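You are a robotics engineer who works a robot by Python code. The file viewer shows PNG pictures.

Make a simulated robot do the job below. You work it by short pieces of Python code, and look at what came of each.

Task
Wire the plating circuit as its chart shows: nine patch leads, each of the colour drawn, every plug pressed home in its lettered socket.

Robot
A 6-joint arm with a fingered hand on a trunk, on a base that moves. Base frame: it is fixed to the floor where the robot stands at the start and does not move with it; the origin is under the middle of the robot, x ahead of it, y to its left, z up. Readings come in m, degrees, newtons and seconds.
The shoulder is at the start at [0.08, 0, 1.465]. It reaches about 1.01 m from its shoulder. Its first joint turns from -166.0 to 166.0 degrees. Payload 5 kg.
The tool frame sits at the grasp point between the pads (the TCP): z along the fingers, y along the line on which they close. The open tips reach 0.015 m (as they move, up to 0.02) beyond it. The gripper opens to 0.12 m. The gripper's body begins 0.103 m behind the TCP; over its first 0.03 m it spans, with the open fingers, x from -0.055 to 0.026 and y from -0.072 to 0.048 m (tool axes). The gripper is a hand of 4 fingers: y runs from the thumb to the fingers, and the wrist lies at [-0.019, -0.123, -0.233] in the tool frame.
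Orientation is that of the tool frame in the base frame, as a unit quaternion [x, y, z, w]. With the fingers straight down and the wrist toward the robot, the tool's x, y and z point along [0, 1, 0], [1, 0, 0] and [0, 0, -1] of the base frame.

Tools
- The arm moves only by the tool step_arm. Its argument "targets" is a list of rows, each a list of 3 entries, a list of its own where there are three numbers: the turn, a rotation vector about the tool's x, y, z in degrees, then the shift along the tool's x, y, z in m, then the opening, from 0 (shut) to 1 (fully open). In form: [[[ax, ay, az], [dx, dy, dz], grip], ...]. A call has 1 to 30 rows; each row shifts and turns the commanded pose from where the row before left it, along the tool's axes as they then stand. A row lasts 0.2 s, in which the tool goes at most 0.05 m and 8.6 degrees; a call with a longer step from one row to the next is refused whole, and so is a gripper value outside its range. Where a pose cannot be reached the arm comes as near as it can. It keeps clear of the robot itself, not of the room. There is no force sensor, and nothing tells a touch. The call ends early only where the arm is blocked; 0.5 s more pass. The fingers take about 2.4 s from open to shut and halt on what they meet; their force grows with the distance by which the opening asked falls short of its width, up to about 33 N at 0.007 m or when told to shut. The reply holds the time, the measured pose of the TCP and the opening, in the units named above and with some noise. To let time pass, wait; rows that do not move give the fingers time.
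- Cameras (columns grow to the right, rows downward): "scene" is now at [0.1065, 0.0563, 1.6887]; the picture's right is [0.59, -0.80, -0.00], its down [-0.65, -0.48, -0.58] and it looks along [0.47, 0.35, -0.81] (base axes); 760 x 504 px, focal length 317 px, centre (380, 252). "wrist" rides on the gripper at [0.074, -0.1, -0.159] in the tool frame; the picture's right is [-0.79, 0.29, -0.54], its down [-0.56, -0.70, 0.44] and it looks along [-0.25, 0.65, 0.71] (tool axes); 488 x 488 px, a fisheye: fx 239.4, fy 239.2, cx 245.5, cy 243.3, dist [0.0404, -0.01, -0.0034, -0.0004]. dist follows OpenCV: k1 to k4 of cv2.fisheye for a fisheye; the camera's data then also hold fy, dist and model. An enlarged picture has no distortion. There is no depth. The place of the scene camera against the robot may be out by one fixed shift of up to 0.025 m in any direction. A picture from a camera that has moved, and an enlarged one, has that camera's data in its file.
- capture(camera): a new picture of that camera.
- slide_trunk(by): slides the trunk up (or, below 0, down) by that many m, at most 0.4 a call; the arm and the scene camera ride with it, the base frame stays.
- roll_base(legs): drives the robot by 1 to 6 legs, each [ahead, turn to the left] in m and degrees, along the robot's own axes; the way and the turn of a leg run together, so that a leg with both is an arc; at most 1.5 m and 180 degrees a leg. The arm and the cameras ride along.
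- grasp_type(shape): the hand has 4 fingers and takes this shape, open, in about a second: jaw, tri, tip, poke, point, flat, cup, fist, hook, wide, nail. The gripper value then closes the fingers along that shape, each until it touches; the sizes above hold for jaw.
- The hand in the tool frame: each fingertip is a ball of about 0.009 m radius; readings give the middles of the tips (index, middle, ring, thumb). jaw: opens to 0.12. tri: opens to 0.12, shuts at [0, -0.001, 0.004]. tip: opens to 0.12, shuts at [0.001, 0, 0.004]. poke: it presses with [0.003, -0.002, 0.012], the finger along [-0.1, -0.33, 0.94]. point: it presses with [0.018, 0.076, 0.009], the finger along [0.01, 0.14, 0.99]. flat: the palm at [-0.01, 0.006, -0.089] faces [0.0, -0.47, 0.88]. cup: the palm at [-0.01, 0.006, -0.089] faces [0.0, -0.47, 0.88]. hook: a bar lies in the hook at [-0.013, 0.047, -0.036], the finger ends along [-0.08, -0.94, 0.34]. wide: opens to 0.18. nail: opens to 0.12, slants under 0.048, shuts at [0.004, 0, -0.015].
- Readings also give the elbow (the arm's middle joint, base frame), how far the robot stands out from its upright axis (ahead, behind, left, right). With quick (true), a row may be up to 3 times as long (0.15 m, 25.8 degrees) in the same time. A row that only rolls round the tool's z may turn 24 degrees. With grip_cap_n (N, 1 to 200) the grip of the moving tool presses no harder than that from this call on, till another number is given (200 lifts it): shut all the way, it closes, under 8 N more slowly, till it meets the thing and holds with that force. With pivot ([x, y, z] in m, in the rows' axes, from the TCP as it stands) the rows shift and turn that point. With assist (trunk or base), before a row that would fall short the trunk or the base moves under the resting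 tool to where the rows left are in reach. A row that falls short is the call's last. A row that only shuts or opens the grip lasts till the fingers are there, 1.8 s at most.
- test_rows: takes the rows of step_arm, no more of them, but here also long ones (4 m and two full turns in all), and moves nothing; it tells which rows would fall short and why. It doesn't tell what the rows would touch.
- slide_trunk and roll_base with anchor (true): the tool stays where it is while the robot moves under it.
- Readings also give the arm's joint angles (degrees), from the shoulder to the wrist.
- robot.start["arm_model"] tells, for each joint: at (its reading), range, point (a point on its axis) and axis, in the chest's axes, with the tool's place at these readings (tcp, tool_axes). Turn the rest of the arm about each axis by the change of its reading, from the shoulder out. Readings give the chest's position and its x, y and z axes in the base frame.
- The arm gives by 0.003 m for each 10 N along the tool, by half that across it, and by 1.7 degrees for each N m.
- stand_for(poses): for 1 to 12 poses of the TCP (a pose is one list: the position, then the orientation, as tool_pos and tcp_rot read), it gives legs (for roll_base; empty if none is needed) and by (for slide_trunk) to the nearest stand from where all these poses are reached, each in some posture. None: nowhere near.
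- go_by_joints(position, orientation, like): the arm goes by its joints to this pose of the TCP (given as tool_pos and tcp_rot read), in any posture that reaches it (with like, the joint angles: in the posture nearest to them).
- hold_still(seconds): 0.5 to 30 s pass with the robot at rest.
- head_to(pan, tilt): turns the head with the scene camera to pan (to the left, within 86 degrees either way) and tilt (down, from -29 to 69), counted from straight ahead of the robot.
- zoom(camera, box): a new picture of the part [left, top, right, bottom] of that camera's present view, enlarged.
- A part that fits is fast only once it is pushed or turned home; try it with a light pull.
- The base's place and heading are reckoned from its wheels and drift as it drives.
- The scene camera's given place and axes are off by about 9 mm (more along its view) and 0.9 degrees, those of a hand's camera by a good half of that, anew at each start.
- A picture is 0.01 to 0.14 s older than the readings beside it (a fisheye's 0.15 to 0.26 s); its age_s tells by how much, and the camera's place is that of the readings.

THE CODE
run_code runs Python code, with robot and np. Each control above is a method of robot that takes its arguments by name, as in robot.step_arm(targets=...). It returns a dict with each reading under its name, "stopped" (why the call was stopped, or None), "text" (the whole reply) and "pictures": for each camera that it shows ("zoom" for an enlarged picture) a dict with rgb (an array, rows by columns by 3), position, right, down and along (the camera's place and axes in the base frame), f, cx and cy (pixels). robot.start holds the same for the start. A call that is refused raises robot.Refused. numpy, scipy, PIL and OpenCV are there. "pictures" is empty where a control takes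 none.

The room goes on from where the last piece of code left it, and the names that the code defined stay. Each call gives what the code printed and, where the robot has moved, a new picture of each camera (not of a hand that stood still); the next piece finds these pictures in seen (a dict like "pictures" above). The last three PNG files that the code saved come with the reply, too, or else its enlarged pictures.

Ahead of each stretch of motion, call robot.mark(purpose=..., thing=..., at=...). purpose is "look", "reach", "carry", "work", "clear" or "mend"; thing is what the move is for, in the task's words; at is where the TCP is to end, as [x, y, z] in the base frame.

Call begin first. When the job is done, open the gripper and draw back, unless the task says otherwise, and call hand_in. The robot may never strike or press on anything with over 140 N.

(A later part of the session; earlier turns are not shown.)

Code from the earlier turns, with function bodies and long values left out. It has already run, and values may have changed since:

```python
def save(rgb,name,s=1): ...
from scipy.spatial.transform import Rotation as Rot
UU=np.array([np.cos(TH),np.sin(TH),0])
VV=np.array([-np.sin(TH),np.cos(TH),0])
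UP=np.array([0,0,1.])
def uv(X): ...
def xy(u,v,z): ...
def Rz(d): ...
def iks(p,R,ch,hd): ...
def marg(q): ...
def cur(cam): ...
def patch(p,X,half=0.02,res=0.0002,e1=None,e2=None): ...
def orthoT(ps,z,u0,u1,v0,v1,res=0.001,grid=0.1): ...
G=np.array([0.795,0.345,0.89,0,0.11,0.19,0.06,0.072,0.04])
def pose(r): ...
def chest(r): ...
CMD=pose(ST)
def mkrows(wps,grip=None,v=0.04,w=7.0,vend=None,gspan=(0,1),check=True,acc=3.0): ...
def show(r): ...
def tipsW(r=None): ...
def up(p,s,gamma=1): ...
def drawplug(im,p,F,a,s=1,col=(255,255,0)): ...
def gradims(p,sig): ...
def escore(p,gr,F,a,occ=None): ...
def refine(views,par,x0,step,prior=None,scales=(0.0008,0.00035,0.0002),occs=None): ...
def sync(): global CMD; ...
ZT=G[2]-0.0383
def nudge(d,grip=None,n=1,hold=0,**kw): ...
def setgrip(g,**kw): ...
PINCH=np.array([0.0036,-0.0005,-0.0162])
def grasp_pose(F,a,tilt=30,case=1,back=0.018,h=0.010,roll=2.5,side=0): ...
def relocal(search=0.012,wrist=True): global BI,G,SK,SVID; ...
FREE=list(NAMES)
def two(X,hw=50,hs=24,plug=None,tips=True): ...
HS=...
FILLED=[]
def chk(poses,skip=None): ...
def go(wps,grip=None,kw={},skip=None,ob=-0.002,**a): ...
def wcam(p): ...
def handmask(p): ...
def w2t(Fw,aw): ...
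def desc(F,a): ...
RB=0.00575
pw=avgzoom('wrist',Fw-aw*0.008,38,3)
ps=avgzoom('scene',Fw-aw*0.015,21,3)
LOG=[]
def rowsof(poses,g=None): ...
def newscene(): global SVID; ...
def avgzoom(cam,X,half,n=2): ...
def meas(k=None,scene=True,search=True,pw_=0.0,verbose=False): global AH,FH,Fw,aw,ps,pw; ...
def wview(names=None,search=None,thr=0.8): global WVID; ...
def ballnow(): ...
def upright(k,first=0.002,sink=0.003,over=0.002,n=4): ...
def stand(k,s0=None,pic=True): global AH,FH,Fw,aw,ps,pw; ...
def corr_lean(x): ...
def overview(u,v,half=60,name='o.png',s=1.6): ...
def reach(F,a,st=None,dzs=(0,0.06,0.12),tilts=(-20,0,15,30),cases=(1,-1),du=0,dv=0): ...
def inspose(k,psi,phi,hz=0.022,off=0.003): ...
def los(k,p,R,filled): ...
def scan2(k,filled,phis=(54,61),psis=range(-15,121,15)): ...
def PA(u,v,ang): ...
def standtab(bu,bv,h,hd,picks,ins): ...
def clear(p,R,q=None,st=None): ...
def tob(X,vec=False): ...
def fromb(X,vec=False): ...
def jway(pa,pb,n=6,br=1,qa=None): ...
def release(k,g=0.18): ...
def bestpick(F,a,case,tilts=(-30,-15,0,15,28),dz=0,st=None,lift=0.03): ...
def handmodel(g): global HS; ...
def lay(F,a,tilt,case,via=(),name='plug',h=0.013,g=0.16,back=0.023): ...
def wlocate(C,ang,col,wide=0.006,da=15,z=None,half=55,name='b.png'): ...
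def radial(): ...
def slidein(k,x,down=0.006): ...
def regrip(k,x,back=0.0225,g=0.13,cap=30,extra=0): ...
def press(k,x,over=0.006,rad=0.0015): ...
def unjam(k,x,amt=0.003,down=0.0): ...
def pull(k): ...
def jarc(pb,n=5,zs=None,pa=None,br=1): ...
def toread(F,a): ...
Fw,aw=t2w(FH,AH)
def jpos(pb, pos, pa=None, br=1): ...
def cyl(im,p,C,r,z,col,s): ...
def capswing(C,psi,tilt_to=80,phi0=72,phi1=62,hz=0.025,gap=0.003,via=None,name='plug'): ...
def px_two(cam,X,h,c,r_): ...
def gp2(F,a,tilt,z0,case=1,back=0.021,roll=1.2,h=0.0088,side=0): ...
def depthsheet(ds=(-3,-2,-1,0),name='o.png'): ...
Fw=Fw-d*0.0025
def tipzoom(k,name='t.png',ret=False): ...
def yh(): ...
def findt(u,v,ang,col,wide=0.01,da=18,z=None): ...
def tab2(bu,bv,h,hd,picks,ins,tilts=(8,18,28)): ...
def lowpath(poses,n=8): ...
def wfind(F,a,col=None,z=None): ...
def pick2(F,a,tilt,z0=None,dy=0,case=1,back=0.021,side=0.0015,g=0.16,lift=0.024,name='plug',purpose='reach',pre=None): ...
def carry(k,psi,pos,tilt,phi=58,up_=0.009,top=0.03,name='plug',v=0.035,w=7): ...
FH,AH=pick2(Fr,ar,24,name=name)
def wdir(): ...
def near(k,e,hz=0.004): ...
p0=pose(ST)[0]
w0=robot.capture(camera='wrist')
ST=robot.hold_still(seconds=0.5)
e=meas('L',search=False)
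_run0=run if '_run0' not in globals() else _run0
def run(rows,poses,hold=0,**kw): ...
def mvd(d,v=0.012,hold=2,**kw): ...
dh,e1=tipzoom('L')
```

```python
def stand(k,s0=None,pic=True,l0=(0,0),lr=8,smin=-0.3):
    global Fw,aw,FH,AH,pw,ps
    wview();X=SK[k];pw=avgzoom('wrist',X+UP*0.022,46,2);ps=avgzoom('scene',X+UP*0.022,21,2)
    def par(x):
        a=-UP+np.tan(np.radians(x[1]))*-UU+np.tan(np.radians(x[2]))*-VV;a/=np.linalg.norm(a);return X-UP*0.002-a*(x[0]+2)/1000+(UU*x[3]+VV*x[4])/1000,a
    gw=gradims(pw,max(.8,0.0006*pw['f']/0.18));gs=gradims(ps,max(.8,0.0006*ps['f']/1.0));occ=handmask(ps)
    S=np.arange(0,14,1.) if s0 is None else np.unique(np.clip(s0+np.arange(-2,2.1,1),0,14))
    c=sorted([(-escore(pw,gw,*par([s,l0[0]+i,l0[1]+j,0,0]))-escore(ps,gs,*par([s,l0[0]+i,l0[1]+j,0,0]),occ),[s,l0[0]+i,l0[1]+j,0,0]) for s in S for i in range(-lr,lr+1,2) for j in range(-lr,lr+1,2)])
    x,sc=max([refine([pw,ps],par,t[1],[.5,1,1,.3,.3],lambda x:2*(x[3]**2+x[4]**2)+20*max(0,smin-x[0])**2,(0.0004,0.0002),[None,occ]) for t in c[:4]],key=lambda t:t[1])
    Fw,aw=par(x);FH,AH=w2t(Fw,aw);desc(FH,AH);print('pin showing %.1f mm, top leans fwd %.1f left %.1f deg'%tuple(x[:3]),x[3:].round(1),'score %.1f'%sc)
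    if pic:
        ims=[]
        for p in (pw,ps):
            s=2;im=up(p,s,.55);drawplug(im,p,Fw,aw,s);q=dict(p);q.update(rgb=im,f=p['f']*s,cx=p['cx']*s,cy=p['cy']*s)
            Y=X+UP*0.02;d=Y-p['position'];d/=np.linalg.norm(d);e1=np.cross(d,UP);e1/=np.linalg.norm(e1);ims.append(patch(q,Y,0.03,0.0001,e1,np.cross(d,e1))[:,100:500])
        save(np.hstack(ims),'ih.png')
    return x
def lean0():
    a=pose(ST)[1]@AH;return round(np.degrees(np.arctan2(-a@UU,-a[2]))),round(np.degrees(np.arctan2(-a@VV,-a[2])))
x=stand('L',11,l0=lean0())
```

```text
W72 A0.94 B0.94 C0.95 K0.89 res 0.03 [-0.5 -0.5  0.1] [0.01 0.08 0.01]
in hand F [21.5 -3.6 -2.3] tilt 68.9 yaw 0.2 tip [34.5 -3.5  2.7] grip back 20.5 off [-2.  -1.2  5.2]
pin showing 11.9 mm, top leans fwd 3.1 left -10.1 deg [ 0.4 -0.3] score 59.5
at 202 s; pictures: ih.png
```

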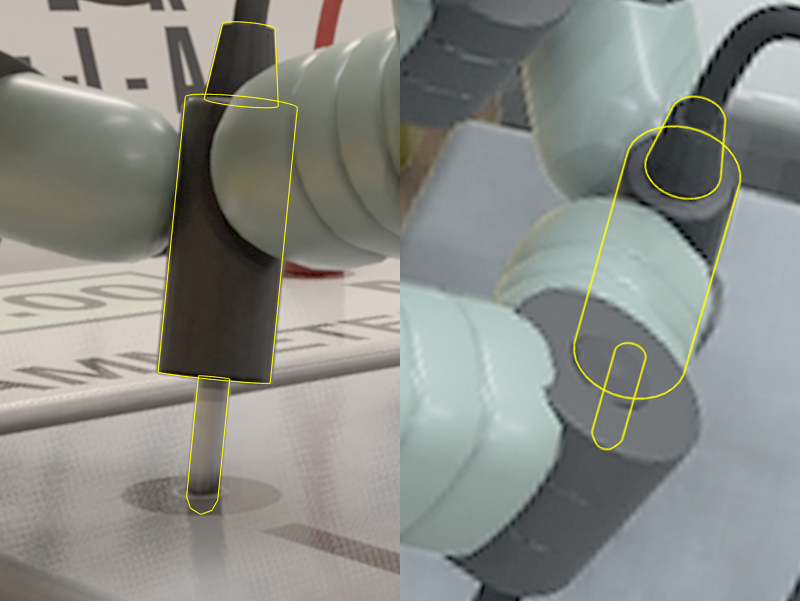

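```python
def straighten(k,x,target=7.0):
    p_,R_=CMD;err=pose(ST)[0]-p_;c=corr_lean(x)+err*[.5,.5,0];lean=np.hypot(x[1],x[2])
    T=np.array(ST['fingertips']);L=(FH-(T[0]+T[3])/2)@AH+x[0]/1000;rise=L*(1-np.cos(np.radians(lean)))
    dn=(x[0]-target)/1000+0.001-max(err[2],0)*0.7;n=max(2,int(np.ceil(np.linalg.norm(c)/0.004)))
    poses=[(p_+c*s+UP*rise*(2*s-s*s)-UP*min(dn,0.002)*s,R_) for s in np.linspace(0,1,n+1)[1:]]+[(p_+c+UP*(rise-dn),R_)]
    print('shift',(uv(c)*1000).round(1),'down %.1f'%(dn*1000));chk(poses,k);run(rowsof(poses),poses,hold=2,grip_cap_n=10);return stand(k,target+1,lr=6)
x=straighten('L',x)
```

```text
shift [-2.3  5.7  0. ] down 3.4
nearest obstacle zinc 33
t 203.2 stop None tcp [0.833  0.5146 0.9156] err mm [ 0.1 -0.6  3.1] deg [ 0.07 -0.18  0.14] w 0.0038 tips [0.0052, 0.0097, -0.014] [0.0023, -0.0147, -0.0173]
W73 A0.95 B0.94 C0.95 J0.95 K0.86 res 0.06 [ 0.  -0.3  0.5] [-0.04  0.05  0.04]
in hand F [18.6 -3.7  0. ] tilt 60.7 yaw -0.6 tip [30.9 -3.9  6.9] grip back 20.7 off [-3.1 -1.   5.5]
pin showing 10.1 mm, top leans fwd 1.3 left -2.1 deg [-0.  -0.1] score 62.7
at 203 s; pictures: scene, wrist, ih.png
```

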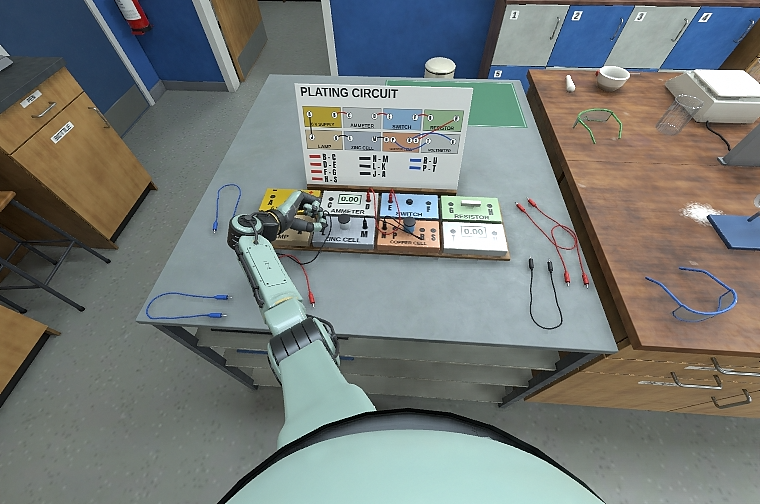

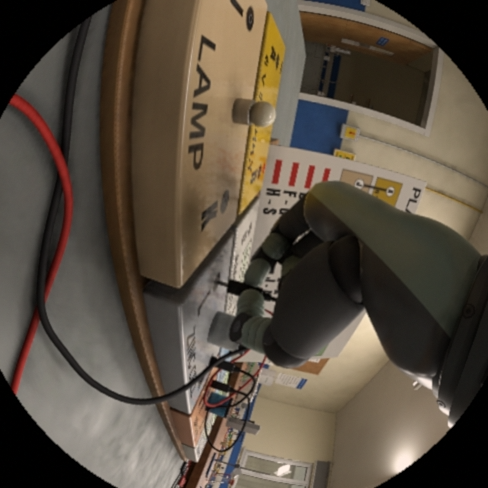

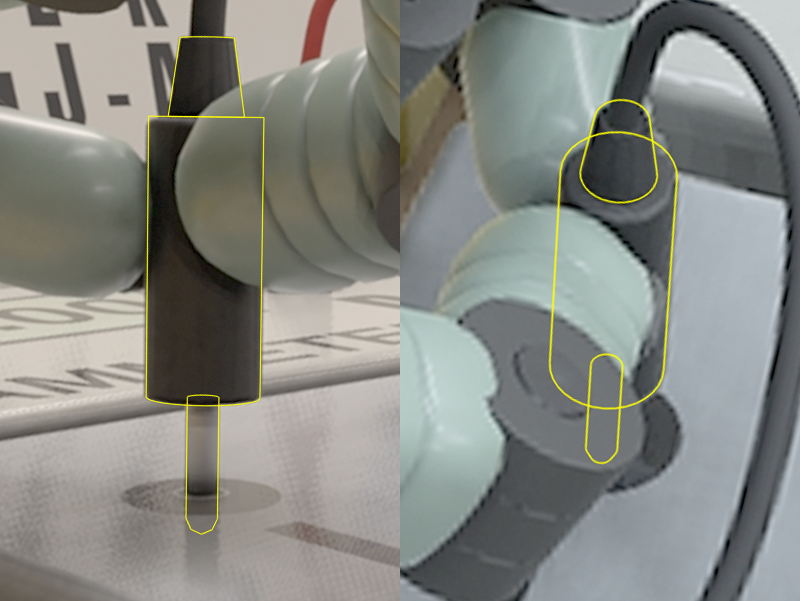

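```python
def slidein(k,x,down=0.005):
    p_,R_=CMD;c=corr_lean(x);poses=[(p_+c-UP*0.001,R_),(p_+c-UP*down,R_)]
    run(rowsof(poses),poses,hold=2,grip_cap_n=12);return stand(k,x[0]-2.5,lr=6)
x=slidein('L',x,0.0045)
```

```text
t 204.2 stop None tcp [0.833  0.5153 0.9119] err mm [ 0.9 -1.3  3.9] deg [ 0.06 -0.34  0.03] w 0.0032 tips [0.0058, 0.0108, -0.0135] [0.0029, -0.0142, -0.0169]
W74 A0.94 B0.94 C0.94 J0.95 K0.80 res 0.04 [-0.1  0.4  0.4] [ 0.02 -0.02 -0.03]
in hand F [18.2 -3.3  1.2] tilt 57.2 yaw -0.3 tip [30.  -3.4  8.8] grip back 20.6 off [-3.4 -1.5  5.3]
pin showing 6.3 mm, top leans fwd -0.1 left 1.2 deg [ 0.3 -0.4] score 63.1
at 204 s; pictures: scene, wrist, ih.png
```

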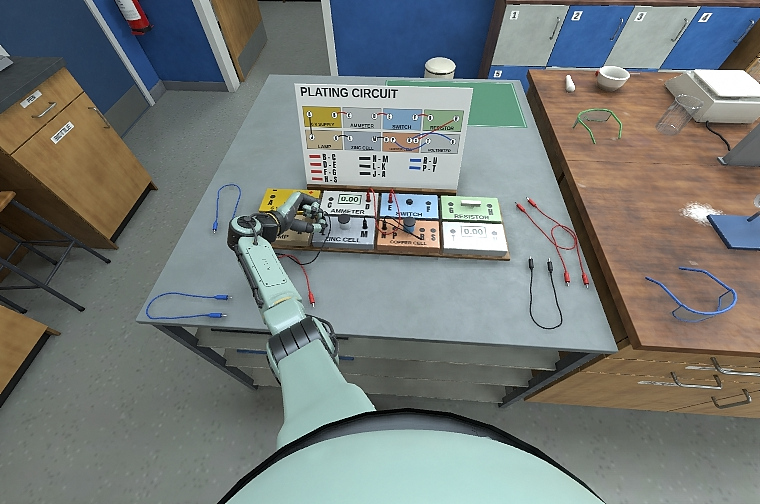

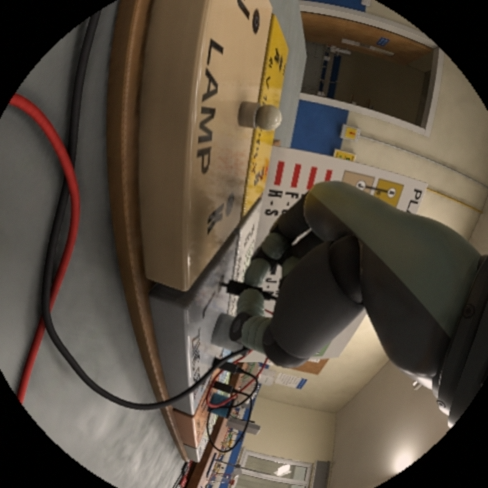

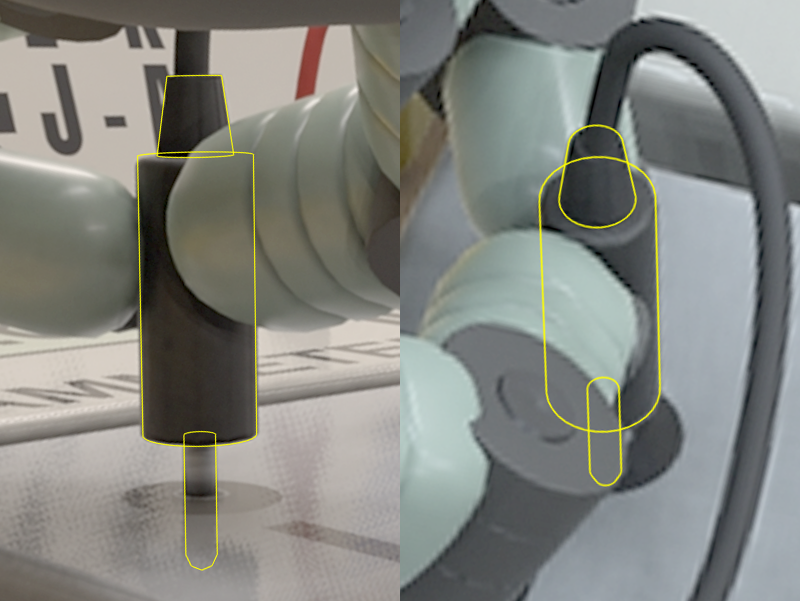

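```python
def regrip(k,x,back=0.0225,g=0.13,cap=30,ysh=0.002):
    T=np.array(ST['fingertips']);mid=(T[0]+T[3])/2;b=(FH-mid)@AH;off=FH-AH*b-mid;off[1]=0;p0,Rm=pose(ST)
    o=Rm@off;o[2]=0;o*=np.clip(np.linalg.norm(o),0.005,0.0072)/np.linalg.norm(o);d=corr_lean(x)+o+UP*(back-b)-yh()*ysh
    p_,R_=CMD;d=d+(p0-p_)*[.5,.5,1]+UP*(0.001 if back>b+0.002 else -0.001)
    poses=[(p_,R_),(p_+d*[.5,.5,.7],R_),(p_+d,R_),(p_+d,R_)];rows=rowsof(poses,g);rows[-1][2]=0.0
    r=run(rows,poses,grip_cap_n=cap);print('   asked',(uv(d)*1000).round(1),'went',(uv(pose(r)[0]-p0)*1000).round(1));return stand(k,x[0],lr=6)
x=regrip('L',x)
```

```text
t 207.2 stop None tcp [0.8348 0.5082 0.9149] err mm [ 2.5 -0.8  2.1] deg [ 0.06 -0.34  0.03] w 0.0059 tips [0.005, 0.0108, -0.0145] [0.0022, -0.0121, -0.0178]
   asked [ 0.2 -7.5  4.8] went [ 1.8 -7.   3. ]
W75 A0.95 B0.94 C0.95 K0.85 res 0.04 [0.1 1.  0.9] [-0.07  0.05  0.11]
in hand F [24.9 -2.  -4.1] tilt 57.1 yaw -1.2 tip [36.6 -2.3  3.5] grip back 24.4 off [ 0.7 -0.8 -1.2]
pin showing 6.1 mm, top leans fwd 0.8 left 1.5 deg [ 0.2 -0. ] score 54.5
at 207 s; pictures: scene, wrist, ih.png
```

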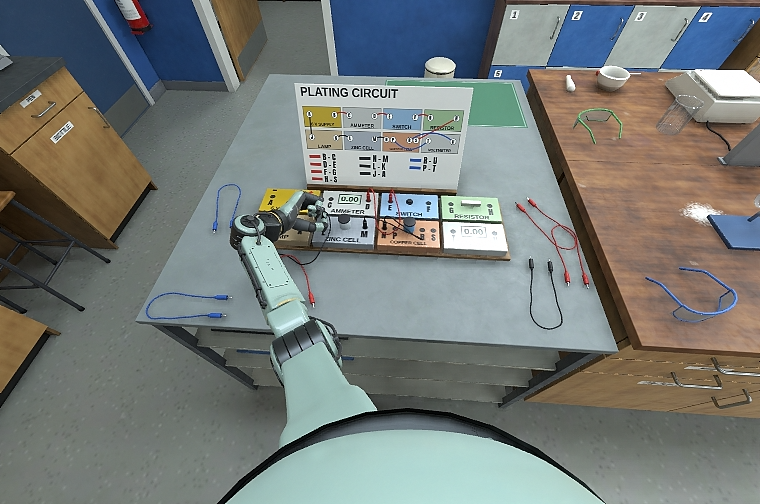

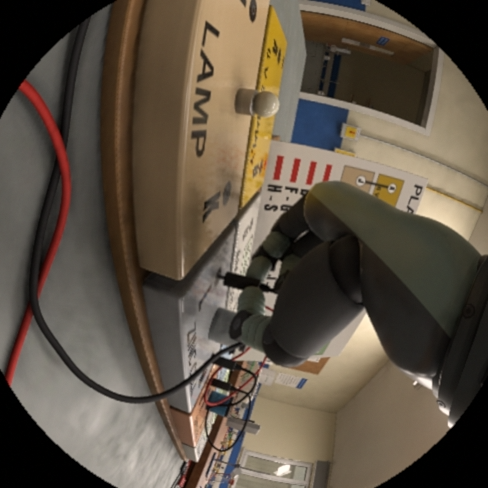

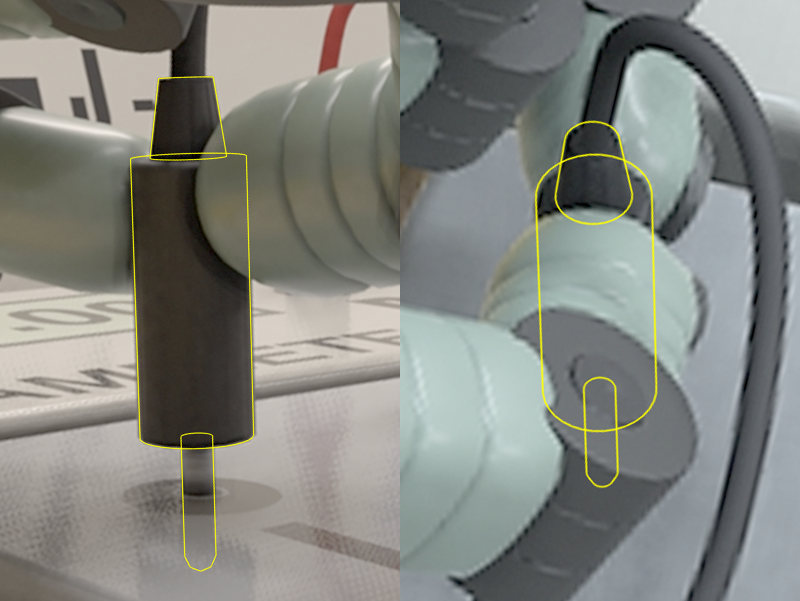

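```python
def press(k,x,over=0.007,rad=0.0007):
    p_,R_=CMD;c=corr_lean(x);D=x[0]/1000+over-max(0,(pose(ST)[0]-p_)[2])*0.5
    poses=[(p_+c-radial()*rad*s-UP*D*s,R_) for s in (0.15,0.45,0.75,1)];run(rowsof(poses),poses,hold=2);return stand(k,2,lr=4)
def unjam(k,x,amt=0.003,down=0.0):
    c=corr_lean(x);c=c/np.linalg.norm(c)*amt;mvd(c-UP*down,v=0.002,hold=2);return stand(k,2,lr=4)
x=press('L',x)
```

```text
t 208.5 stop None tcp [0.8334 0.508  0.9072] err mm [2.5 0.  6.5] deg [-0.19 -0.09  0.39] w 0.006 tips [0.0045, 0.0113, -0.0154] [0.0023, -0.0119, -0.0178]
W76 A0.95 B0.94 C0.95 J0.86 res 0.08 [ 0.4 -1.4  0.4] [-0.31 -0.01  0.02]
in hand F [23.6 -1.2 -3.3] tilt 56.7 yaw -1.4 tip [35.3 -1.5  4.4] grip back 24.2 off [-0.  -0.3  0.1]
pin showing -0.3 mm, top leans fwd 0.4 left 1.7 deg [0.3 0. ] score 43.8
at 209 s; pictures: scene, wrist, ih.png
```

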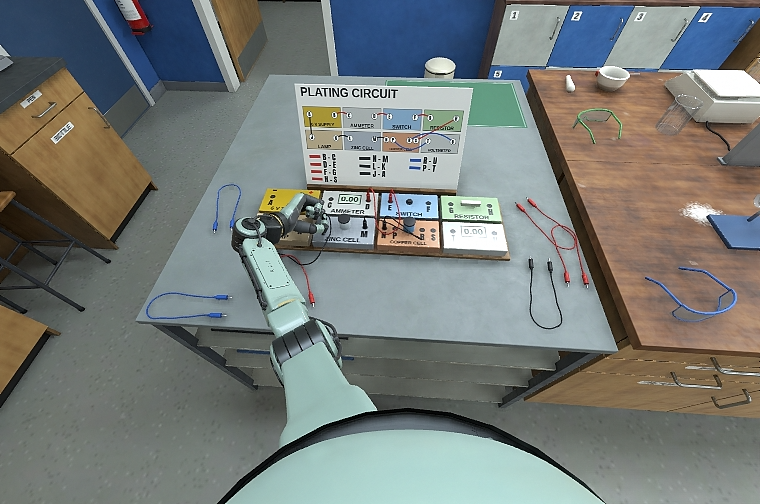

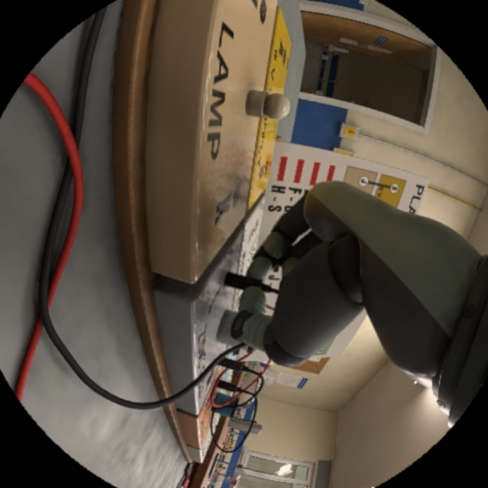

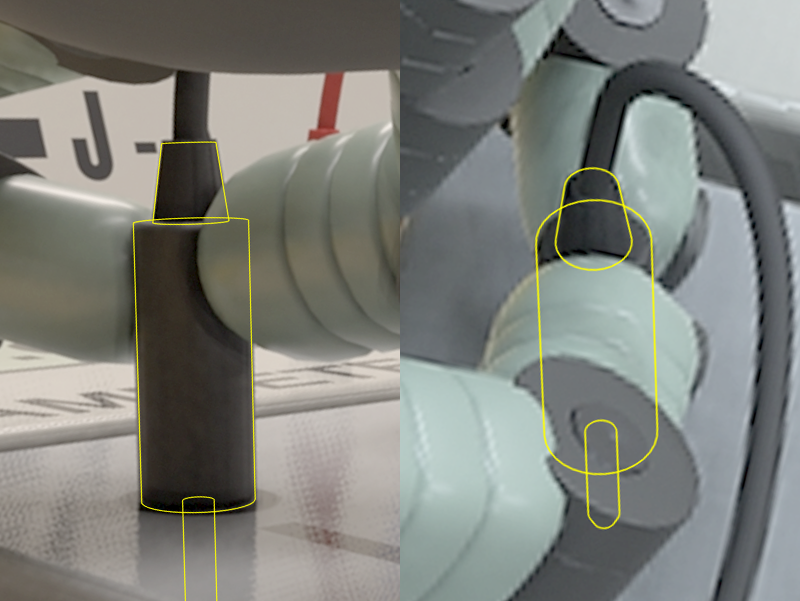

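```python
def pull(k):
    p_,R_=CMD;e=pose(ST)[0]-p_;c=e*np.array([.6,.6,0]);u0=max(e[2],0)
    poses=[(p_+c*.7+UP*u0*.7,R_),(p_+c+UP*(u0+.001),R_),(p_+c+UP*(u0+.003),R_),(p_+c+UP*(u0+.005),R_)]
    z0=pose(ST)[0][2];r=run(rowsof(poses),poses,hold=2,grip_cap_n=2);print('hand rose %.1f'%((pose(r)[0][2]-z0)*1000));x=stand(k,1,lr=4)
    if x[0]<0.8:FILLED.append(k);FREE.remove(k);print(k,'holds')
    return x
x=pull('L');q=overview(0.68,0.7,60,s=1.3)
```

```text
t 210.2 stop None tcp [0.8333 0.5058 0.913 ] err mm [ 0.8 -2.2  0.8] deg [ 0.09 -0.42 -0.11] w 0.0073 tips [0.0048, 0.012, -0.0136] [0.004, -0.0159, -0.0166]
hand rose 5.8
W77 A0.93 B0.92 C0.93 K0.80 res 0.02 [-0.9 -0.2  0.1] [0.09 0.03 0.  ]
in hand F [29.2 -1.9 -2.6] tilt 60.4 yaw 0.2 tip [41.3 -1.8  4.3] grip back 27.7 off [ 0.7 -0.  -1.2]
pin showing -0.4 mm, top leans fwd 0.5 left -1.9 deg [-0.4  0. ] score 45.3
L holds
at 210 s; pictures: scene, wrist, ih.png, o.png
```

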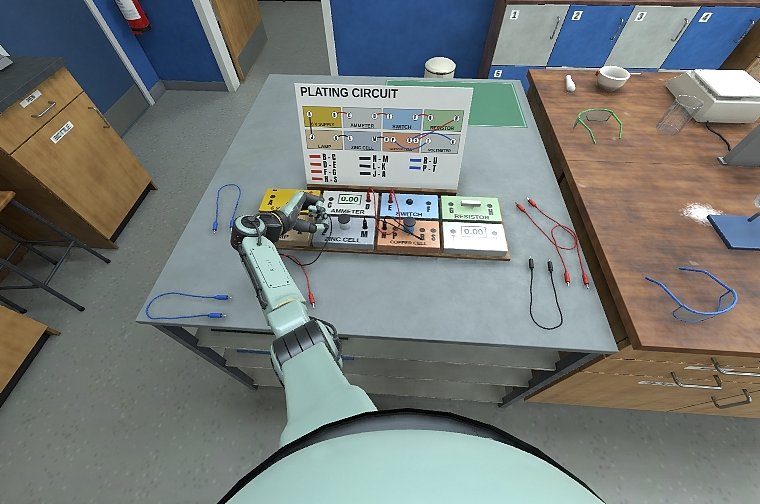

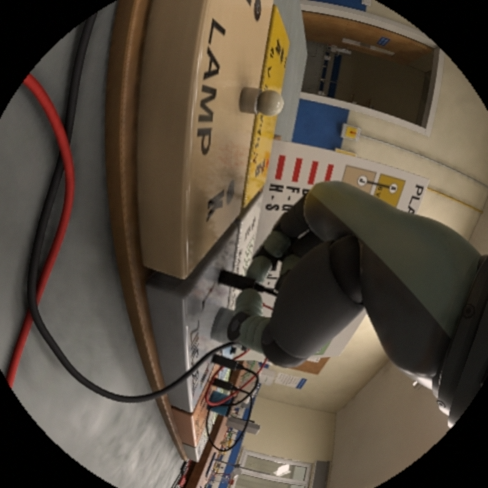

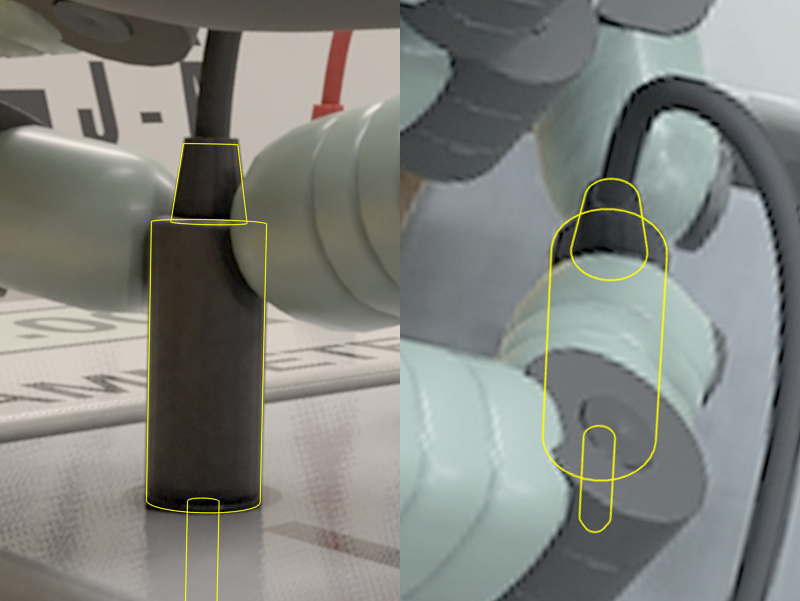

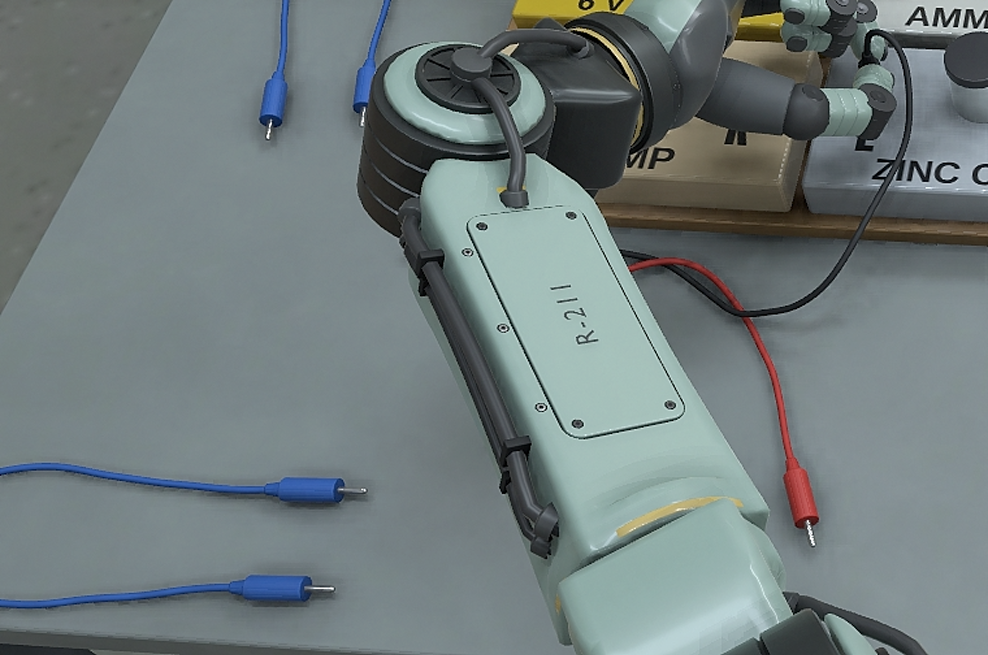

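```python
name='second plug of the black lead L-K'
F2,a2=PA(0.725,0.78,85);pg,Rg=grasp_pose(F2,a2,22,1,back=0.021,roll=1.2)
p,R,h=release('L');handmodel(0.18)
p1=(p+h*0.014+UP*0.016,R);p2=(p+h*0.05+UP*0.04,R)
W=[p1,p2]+jpos((pg+UP*0.075,Rg),[(0.77,0.66,0.955)],pa=p2)
rows,poses=mkrows(W,0.16,w=8,v=0.048);lowpath(poses)
if chk(poses,'L')>0:
    robot.mark(purpose='reach',thing=name,at=pg.tolist());run(rows,poses,hold=2);sync();handmodel(0.16);wview()
    save(orthoT([wcam(cur('wrist'))],ZT+0.003,0.5,0.9,0.45,0.95,res=0.0006),'o.png')
```

```text
t 211.7 stop None tcp [0.8329 0.506  0.9135] err mm [ 0.5 -2.   1.3] deg [ 0.14 -0.39 -0.02] w 0.0227 tips [0.0034, 0.0207, -0.0154] [0.003, -0.0217, -0.0169]
plan: rows 15 margin 36 jump 1 min|j6| 67 clear [0.019 0.121 0.019] qend [-38.  27.   0.  81. -16. -67.  55.]
(0.83 0.51 0.024) (0.83 0.53 0.039) (0.82 0.56 0.058) (0.81 0.58 0.062) (0.80 0.60 0.064) (0.79 0.62 0.065) (0.78 0.64 0.064) (0.77 0.66 0.063) (0.76 0.68 0.061) (0.75 0.70 0.056) (0.75 0.72 0.051) (0.74 0.73 0.045) (0.73 0.75 0.041) (0.73 0.76 0.038) (0.72 0.76 0.037)
nearest obstacle zinc 33
t 215.2 stop None tcp [0.7222 0.7626 0.9215] err mm [-2.   0.9  1.8] deg [-0.04  0.23 -0.26] w 0.0196 tips [0.0034, 0.0185, -0.0142] [0.0038, -0.0195, -0.0159]
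no sockets
at 215 s; pictures: scene, wrist, o.png
```

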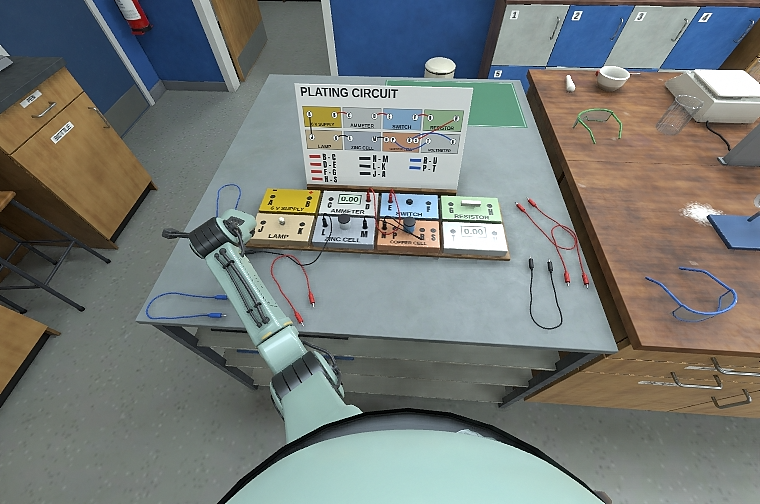

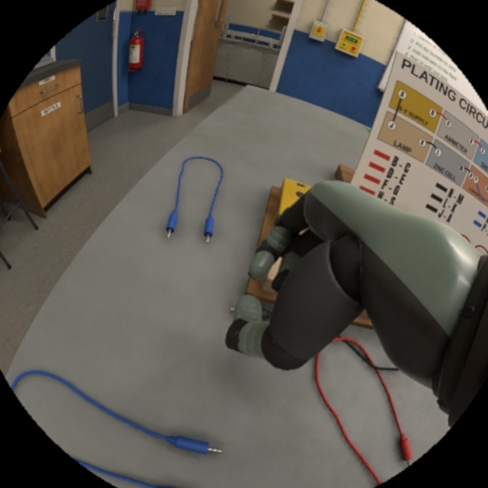

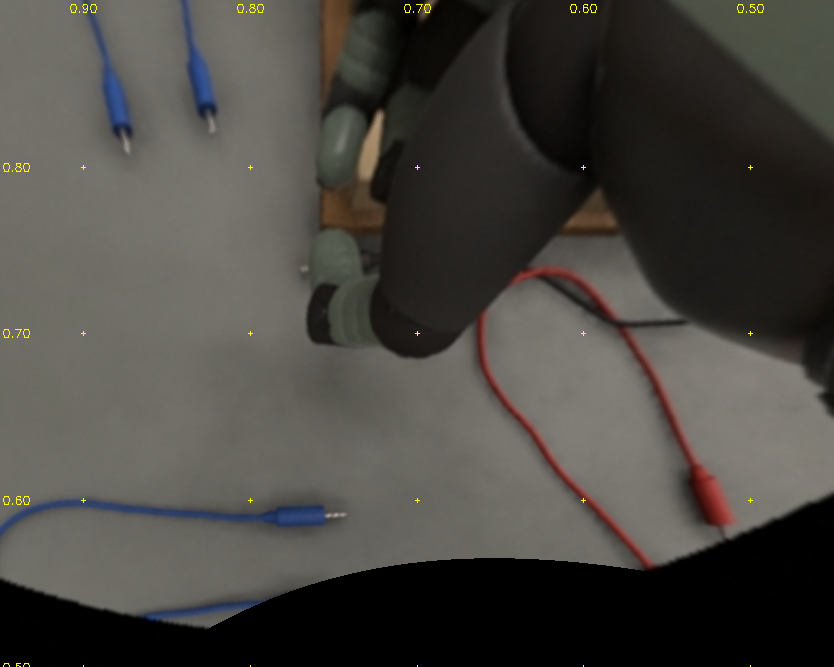

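```python
p=avgzoom('wrist',xy(0.741,0.75,ZT+RB),30,1);save(up(p,1.2,.7),'b.png')
def clearB(p,R):
    C=((HS[:,:3]@R.T+p)-xy(G[0],G[1],0))@Rz(G[3]);u=C@UU;v=C@VV;z=C[:,2];rad=HS[:,3]
    def box(u0,u1,v0,v1,z1): return np.sqrt(np.maximum(0,np.maximum(u0-u,u-u1))**2+np.maximum(0,np.maximum(v0-v,v-v1))**2+np.maximum(0,z-z1)**2)-rad
    a=box(-0.055,0.16,-0.378,0.378,G[2]);b=box(-0.07,0.17,-0.392,0.392,ZT+0.011);return 'module %.1f(%d) plate %.1f(%d)'%(a.min()*1000,a.argmin(),b.min()*1000,b.argmin())
print('plate corner',uv(fromb(xy(-0.07,0.392,0))),'module corner',uv(fromb(xy(-0.055,0.378,0))))
handmodel(0.12)
for ang in (105,115,125):
    for t in (-28,-15,0):
        a=PA(0,0,ang)[1];p_,R_=gp2(xy(0.7395,0.765,0),a,t,ZT,back=0);s=iks(p_,R_,*chest(ST));print(ang,t,clearB(p_,R_),round(marg(s[1])) if s else None)
```

```text
plate corner [0.7588 0.7608 0.8895] module corner [0.7737 0.7467 0.8895]
105 -28 module 7.2(24) plate 0.9(0) 23
105 -15 module 0.3(24) plate 1.2(0) 45
105 0 module -9.3(24) plate 1.5(0) 52
115 -28 module 8.8(24) plate 4.0(0) 40
115 -15 module -0.2(24) plate 4.3(0) 51
115 0 module -9.4(24) plate 4.5(0) 51
125 -28 module 11.7(24) plate 7.0(0) 49
125 -15 module 2.0(24) plate 7.3(0) 52
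125 0 module -9.4(24) plate 7.5(0) 51
at 215 s; pictures: b.png
```

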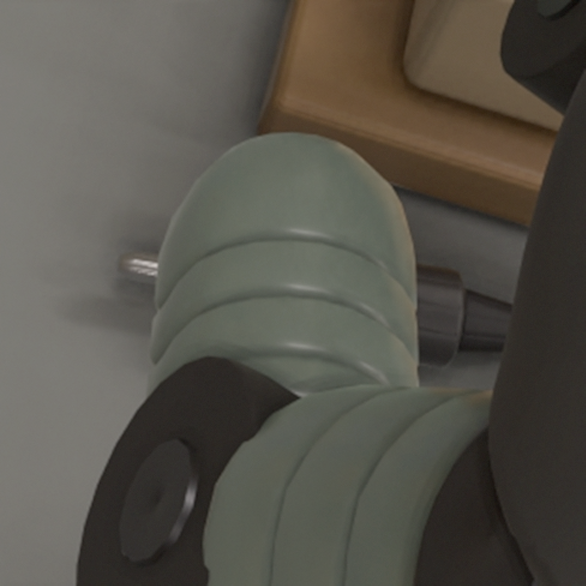

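```python
a=PA(0,0,113)[1];pg,Rg=gp2(xy(0.7395,0.765,0),a,-26,ZT,back=0)
robot.mark(purpose='mend',thing='draw the second black plug away from the board',at=pg.tolist())
rows,poses=mkrows([(pg+UP*0.03,Rg)],0.11,w=8);print([clearB(*w_) for w_ in poses[::2]]);run(rows,poses,hold=2);sync();wview()
F2,a2=wlocate(xy(0.7405,0.742,ZT+RB),95,'k',0.006,12,half=45,name='b.png')
```

```text
plan: rows 10 margin 43 jump 1 min|j6| 67 clear [0.023 0.24  0.02 ] qend [-46.  42.   0.  49. -39. -67.  25.]
['module 42.5(3) plate 67.0(3)', 'module 36.1(3) plate 59.5(0)', 'module 27.6(3) plate 45.6(0)', 'module 22.7(3) plate 31.1(0)', 'module 22.9(0) plate 21.4(0)']
t 217.7 stop None tcp [0.7442 0.7563 0.8763] err mm [-0.1  0.5 -0.6] deg [ 0.06  0.12 -0.13] w 0.0136 tips [0.0052, 0.0159, -0.0145] [0.0028, -0.0167, -0.0163]
W79 K0.96 res 0.00 [ 0.4  0.1 -0.2] [-0.04  0.08 -0.03]
plug [0.7364 0.7575 0.8568] ang 90.2 score 24.6 shift [-4.1  1.4  0. ]
at 218 s; pictures: scene, wrist, b.png
```

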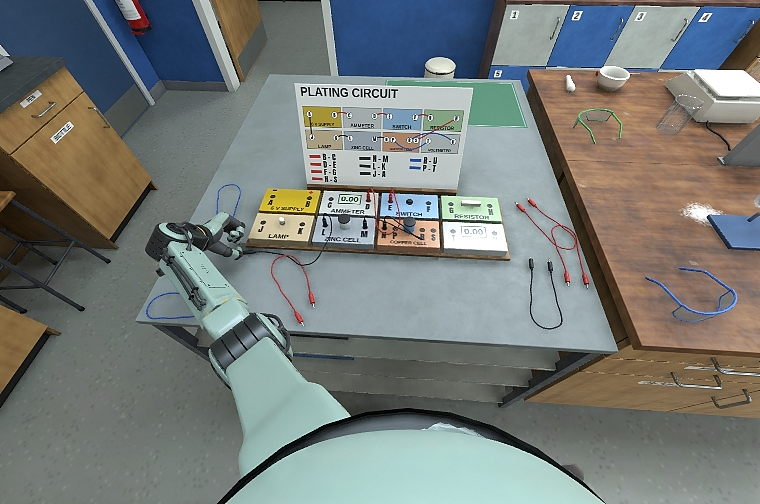

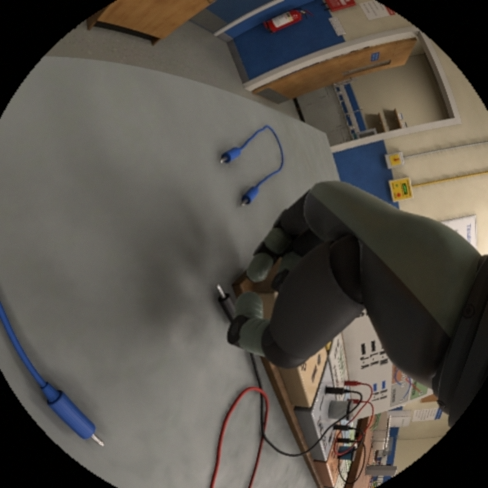

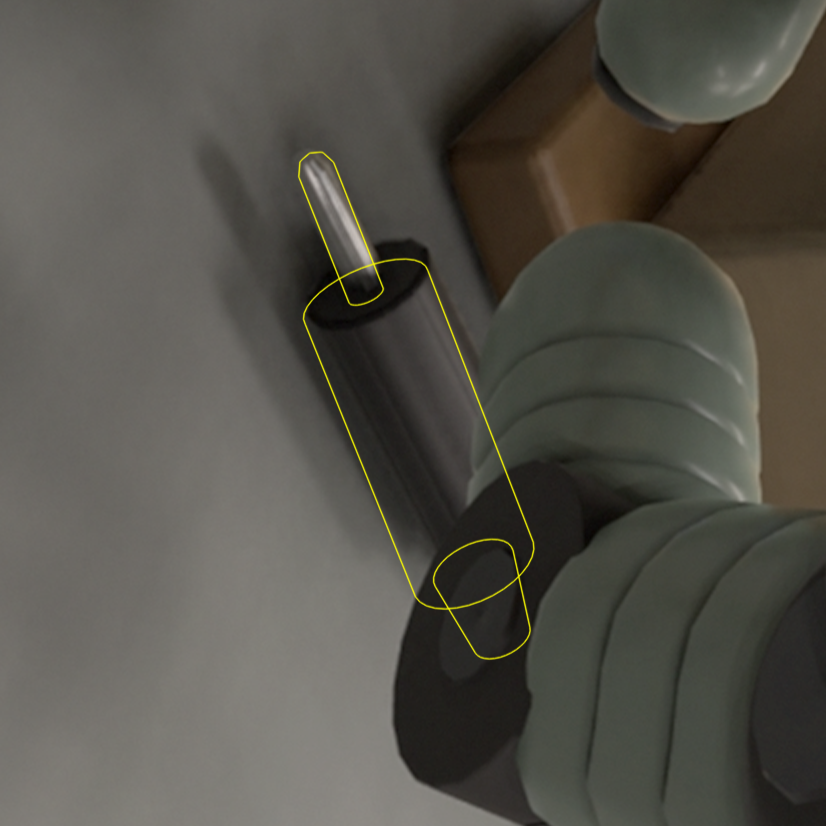

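```python
Fr,ar=toread(F2,a2);Pn=Fr+UU*0.0006+PA(0,0,92)[1]*0.0095
a=PA(0,0,104)[1];pg,Rg=gp2(Pn,a,-26,ZT,back=0,side=0.0005);handmodel(0.11);print(uv(Pn),clearB(pg,Rg))
go([(pg+UP*0.014,Rg),(pg-UP*0.0005,Rg)],0.11,v=0.02,check=False)
T=tipsW()[[0,3]];print('tips above',((T[:,2]-ZT)*1000).round(1),(uv(T.mean(0)-Pn)*1000).round(1))
if (T[:,2]-ZT).min()<0.0125:
    r=setgrip(0,grip_cap_n=5);T=np.array(r['fingertips']);print('gap',np.linalg.norm(T[0]-T[3]))
    pe=CMD[0]+xy(-0.063,0.006,0.003);robot.mark(purpose='mend',thing='draw the second black plug away from the board',at=pe.tolist())
    rows,poses=mkrows([(CMD[0]+xy(-0.008,0.001,0.003),CMD[1]),(pe,Rz(4)@CMD[1])],v=0.014,check=False);run(rows,poses,hold=2)
    two(tipsW()[[0,3]].mean(0),hw=60,hs=30,tips=False)
```

```text
reading frame shift [-1.3  0.3 -0.1]
[0.7354 0.7672 0.8568] module 8.1(24) plate 4.3(0)
plan: rows 5 margin 27 jump 0 min|j6| 64 clear [-0.     0.248 -0.002] qend [-47.  50.   0.  29. -46. -64.  43.]
nearest obstacle lamp 99
t 219.0 stop None tcp [0.741  0.758  0.8493] err mm [1.8 0.5 2.9] deg [-0.09  0.12  0.22] w 0.0137 tips [0.0045, 0.0148, -0.0153] [0.0032, -0.0172, -0.0172]
tips above [10.4 12. ] [1.6 0.6 5.4]
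t 219.7 stop None tcp [0.7428 0.7594 0.8494] err mm [3.6 1.8 3. ] deg [-0.16  0.19  0.34] w 0.0025 tips [0.0057, 0.0088, -0.015] [0.0025, -0.0108, -0.017]
gap 0.019959959919799437
plan: rows 8 margin 27 jump 1 min|j6| 64 clear [-0.     0.252 -0.002] qend [-51.  37.   0.  54. -42. -73.  34.]
t 222.1 stop None tcp [0.6769 0.7631 0.8493] err mm [ 0.7 -0.4 -0.1] deg [-0.05  0.18  0.26] w 0.0001 tips [0.0054, 0.0066, -0.0153] [0.0031, -0.0098, -0.0169]
at 222 s; pictures: scene, wrist, two.png
```

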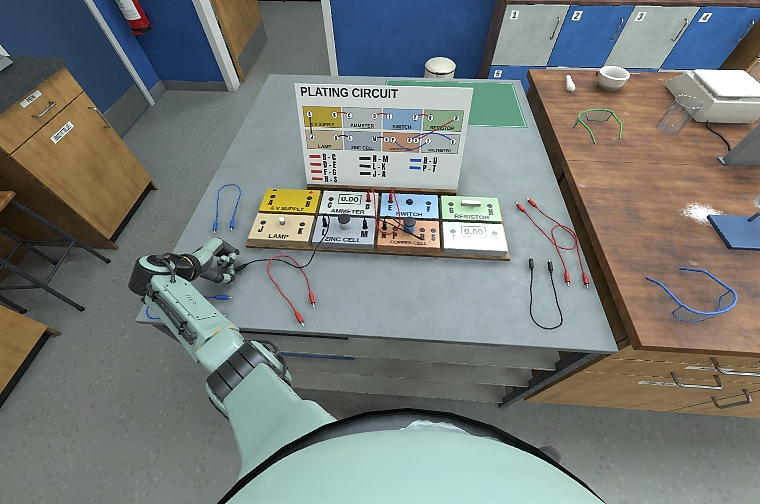

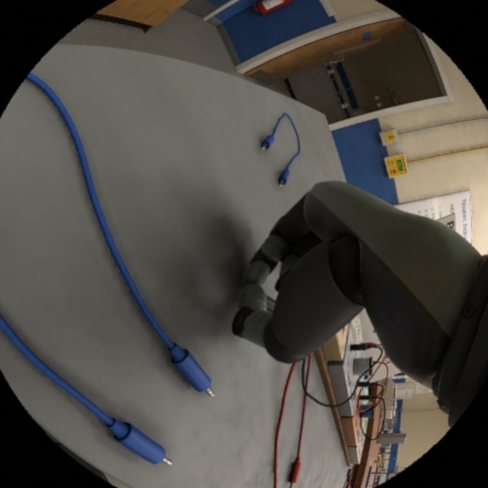

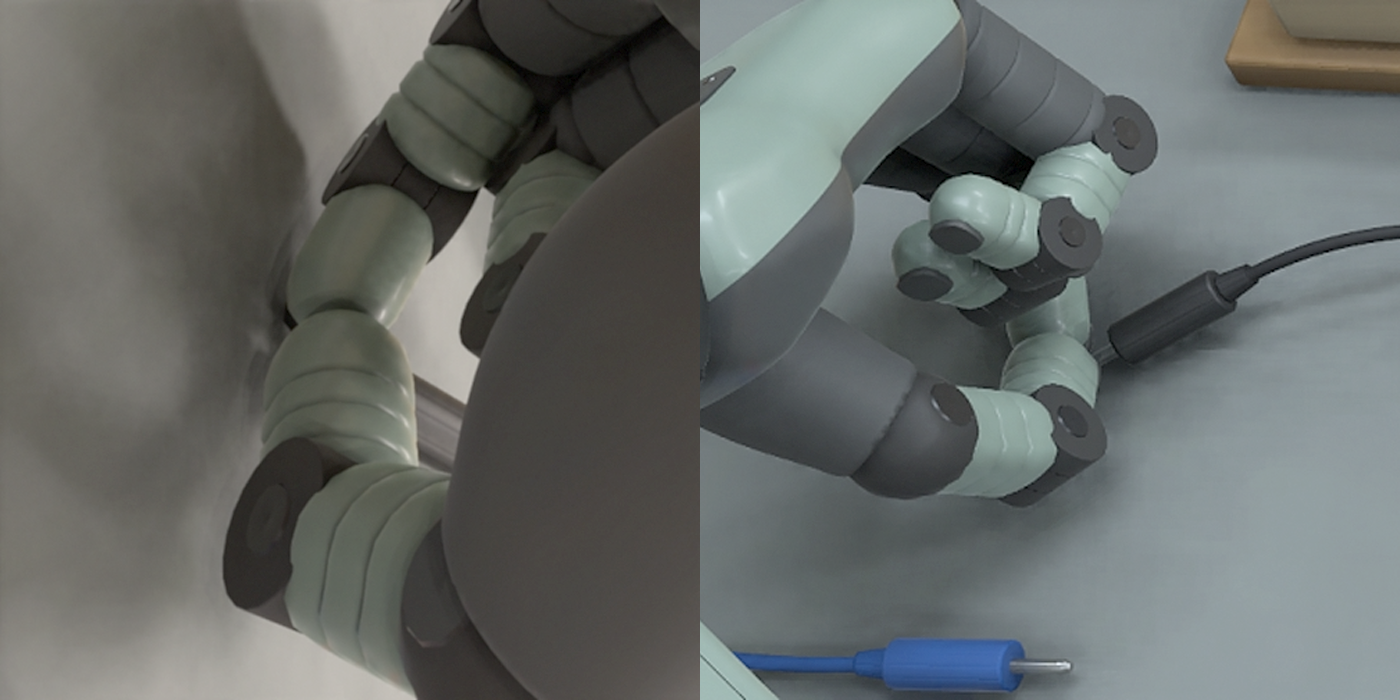

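```python
setgrip(0.16,grip_cap_n=200);sync();handmodel(0.16);newscene()
F2,a2,im=findt(0.676,0.755,128,'k',0.008,14);save(im,'a.png')
for dy in (0,-10):
  for t in (12,22):
    a=Rz(dy)@a2;p_,R_=gp2(F2-a2*0.021,a,t,ZT,back=0,side=0.0015);s=iks(p_,R_,*chest(ST));print(dy,t,clearB(p_,R_),round(marg(s[1])) if s else None)
```

```text
t 223.2 stop None tcp [0.6768 0.763  0.8491] err mm [ 0.7 -0.6 -0.3] deg [-0.05  0.18  0.26] w 0.0184 tips [0.0034, 0.0196, -0.0141] [0.0017, -0.02, -0.016]
S80 12 [0.  0.1 0. ] [ 0.01 -0.   -0.  ]
plug [0.6825 0.7593 0.8568] ang 117.5 score 28.1 shift [4.3 2.9 0. ]
0 12 module 22.2(25) plate 15.8(4) 41
0 22 module 14.7(26) plate 12.8(24) 40
-10 12 module 17.3(5) plate 13.2(4) 40
-10 22 module 15.2(5) plate 12.3(4) 38
at 223 s; pictures: scene, wrist, a.png
```

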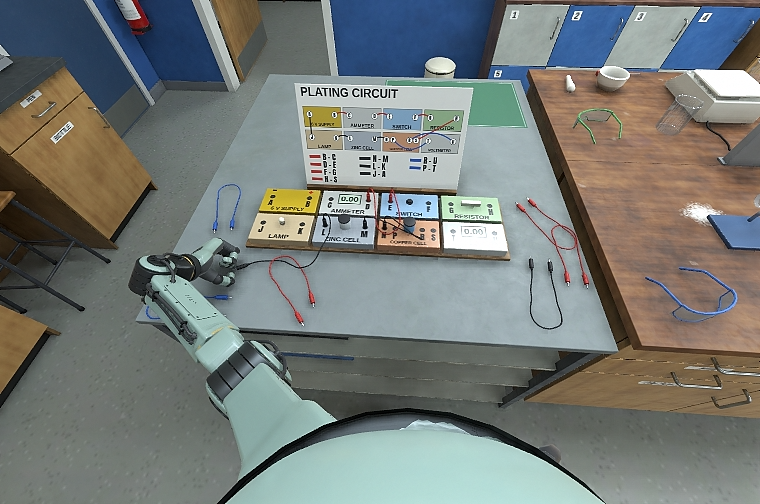

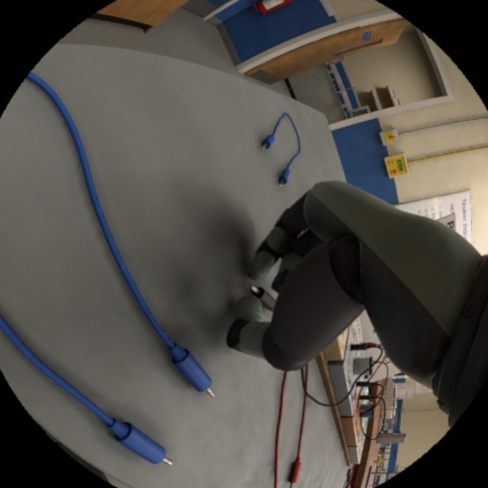

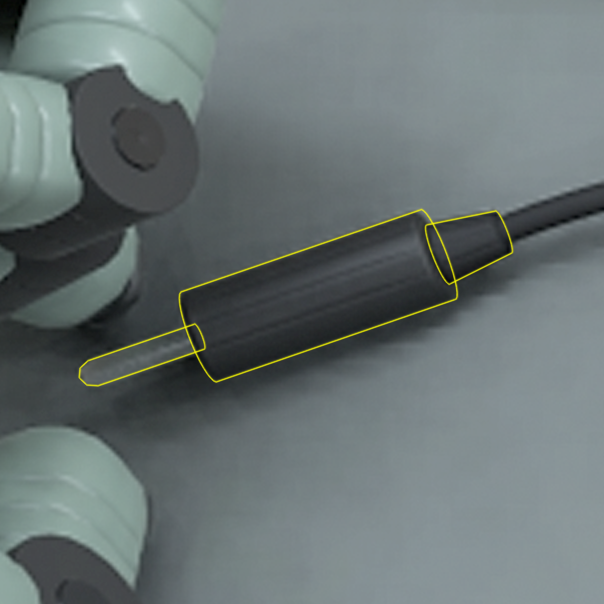

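```python
scan2('K',FILLED,psis=(0,10,20,30,45))
pg,Rg=gp2(F2-a2*0.021,Rz(-6)@a2,22,ZT,back=0,side=0.0015)
Rm_=CMD[1]@Rot.from_rotvec(Rot.from_matrix(CMD[1].T@Rg).as_rotvec()*0.4).as_matrix()
pm=(CMD[0]+CMD[1]@PINCH)*0.6+(pg+Rg@PINCH)*0.4+UP*0.016-Rm_@PINCH
FH,AH=pick2(F2,a2,22,dy=-6,name=name,pre=[(pm,Rm_)])
carry('K',20,[(0.70,0.71,0.925),(0.755,0.65,0.955)],70,name=name);ST=run([[[0,0,0],[0,0,0],0.0]]*2,[CMD]*2);e=meas('K')
```

```text
K 54 0:[lamp 29 b12 c99 L24] 10:[lamp 23 b12 c99 L32] 20:[lamp 18 b12 c99 L39] 30:[lamp 15 b12 c99 L45] 45:[lamp 7 b12 c99 L50]
K 61 0:[lamp 24 b11 c99 L24] 10:[lamp 17 b11 c99 L32] 20:[lamp 12 b11 c99 L39] 30:[lamp 10 b11 c99 L45] 45:[lamp 4 b11 c99 L50]
plan: rows 11 margin 39 jump 1 min|j6| 56 clear [ 0.     0.245 -0.002] qend [-31.  22.   0.  76.  11. -56.  18.]
nearest obstacle lamp 64
t 225.7 stop None tcp [0.6941 0.7452 0.8448] err mm [0.7 1.1 1.8] deg [-0.07 -0.41  0.16] w 0.0187 tips [0.0034, 0.0196, -0.0141] [0.0029, -0.0188, -0.0168]
tips above surface [ 8.5 10.1] mid-plug [3.  1.9 3.5]
t 226.8 stop None tcp [0.6939 0.7439 0.8446] err mm [ 0.5 -0.2  1.6] deg [ 0.07 -0.35  0.24] w 0.0079 tips [0.0057, 0.0107, -0.0158] [0.0035, -0.0147, -0.018]
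t 228.0 stop None tcp [0.6944 0.7433 0.8685] err mm [ 1.  -0.8  1.5] deg [ 0.04 -0.46  0.08] w 0.0056 tips [0.0048, 0.0108, -0.0141] [0.0031, -0.0153, -0.017]
tip gap 26.3
plan: rows 15 margin 33 jump 1 min|j6| 60 clear [0.026 0.126 0.024] qend [-37.  41.   0.  46. -64. -69.  14.]
(0.69 0.74 -0.012) (0.70 0.74 -0.004) (0.70 0.73 0.008) (0.70 0.72 0.023) (0.70 0.71 0.035) (0.71 0.70 0.045) (0.72 0.68 0.053) (0.74 0.67 0.059) (0.76 0.65 0.064) (0.78 0.63 0.065) (0.80 0.61 0.065) (0.82 0.59 0.064) (0.84 0.58 0.056) (0.84 0.58 0.039) (0.84 0.58 0.033)
nearest obstacle lamp 32
t 231.5 stop None tcp [0.8394 0.5807 0.9268] err mm [ 2.2  1.3 -0.9] deg [ 0.1   0.53 -0.07] w 0.0047 tips [0.0048, 0.0108, -0.0141] [0.0031, -0.0153, -0.017]
S81 9 [0.  0.3 0.1] [ 0.02 -0.01 -0.01]
t 232.1 stop None tcp [0.8395 0.5807 0.9267] err mm [ 2.3  1.3 -1. ] deg [ 0.01  0.58 -0.02] w 0.0047 tips [0.0048, 0.0108, -0.0141] [0.0031, -0.0153, -0.017]
W82 A0.96 B0.93 J0.96 K0.94 res 0.02 [ 0.6 -0.5  0.2] [ 0.03  0.04 -0.06]
in hand F [21.9 -4.7 -3.8] tilt 71.9 yaw -5.1 tip [35.1 -5.9  0.6] grip back 20.8 off [-1.8 -0.6  5.3]
ball-socket mm [-0.2  2.5  8.3] axis [-0.169  0.202 -0.965] lean 15.3
at 232 s; pictures: scene, wrist, ih.png
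```

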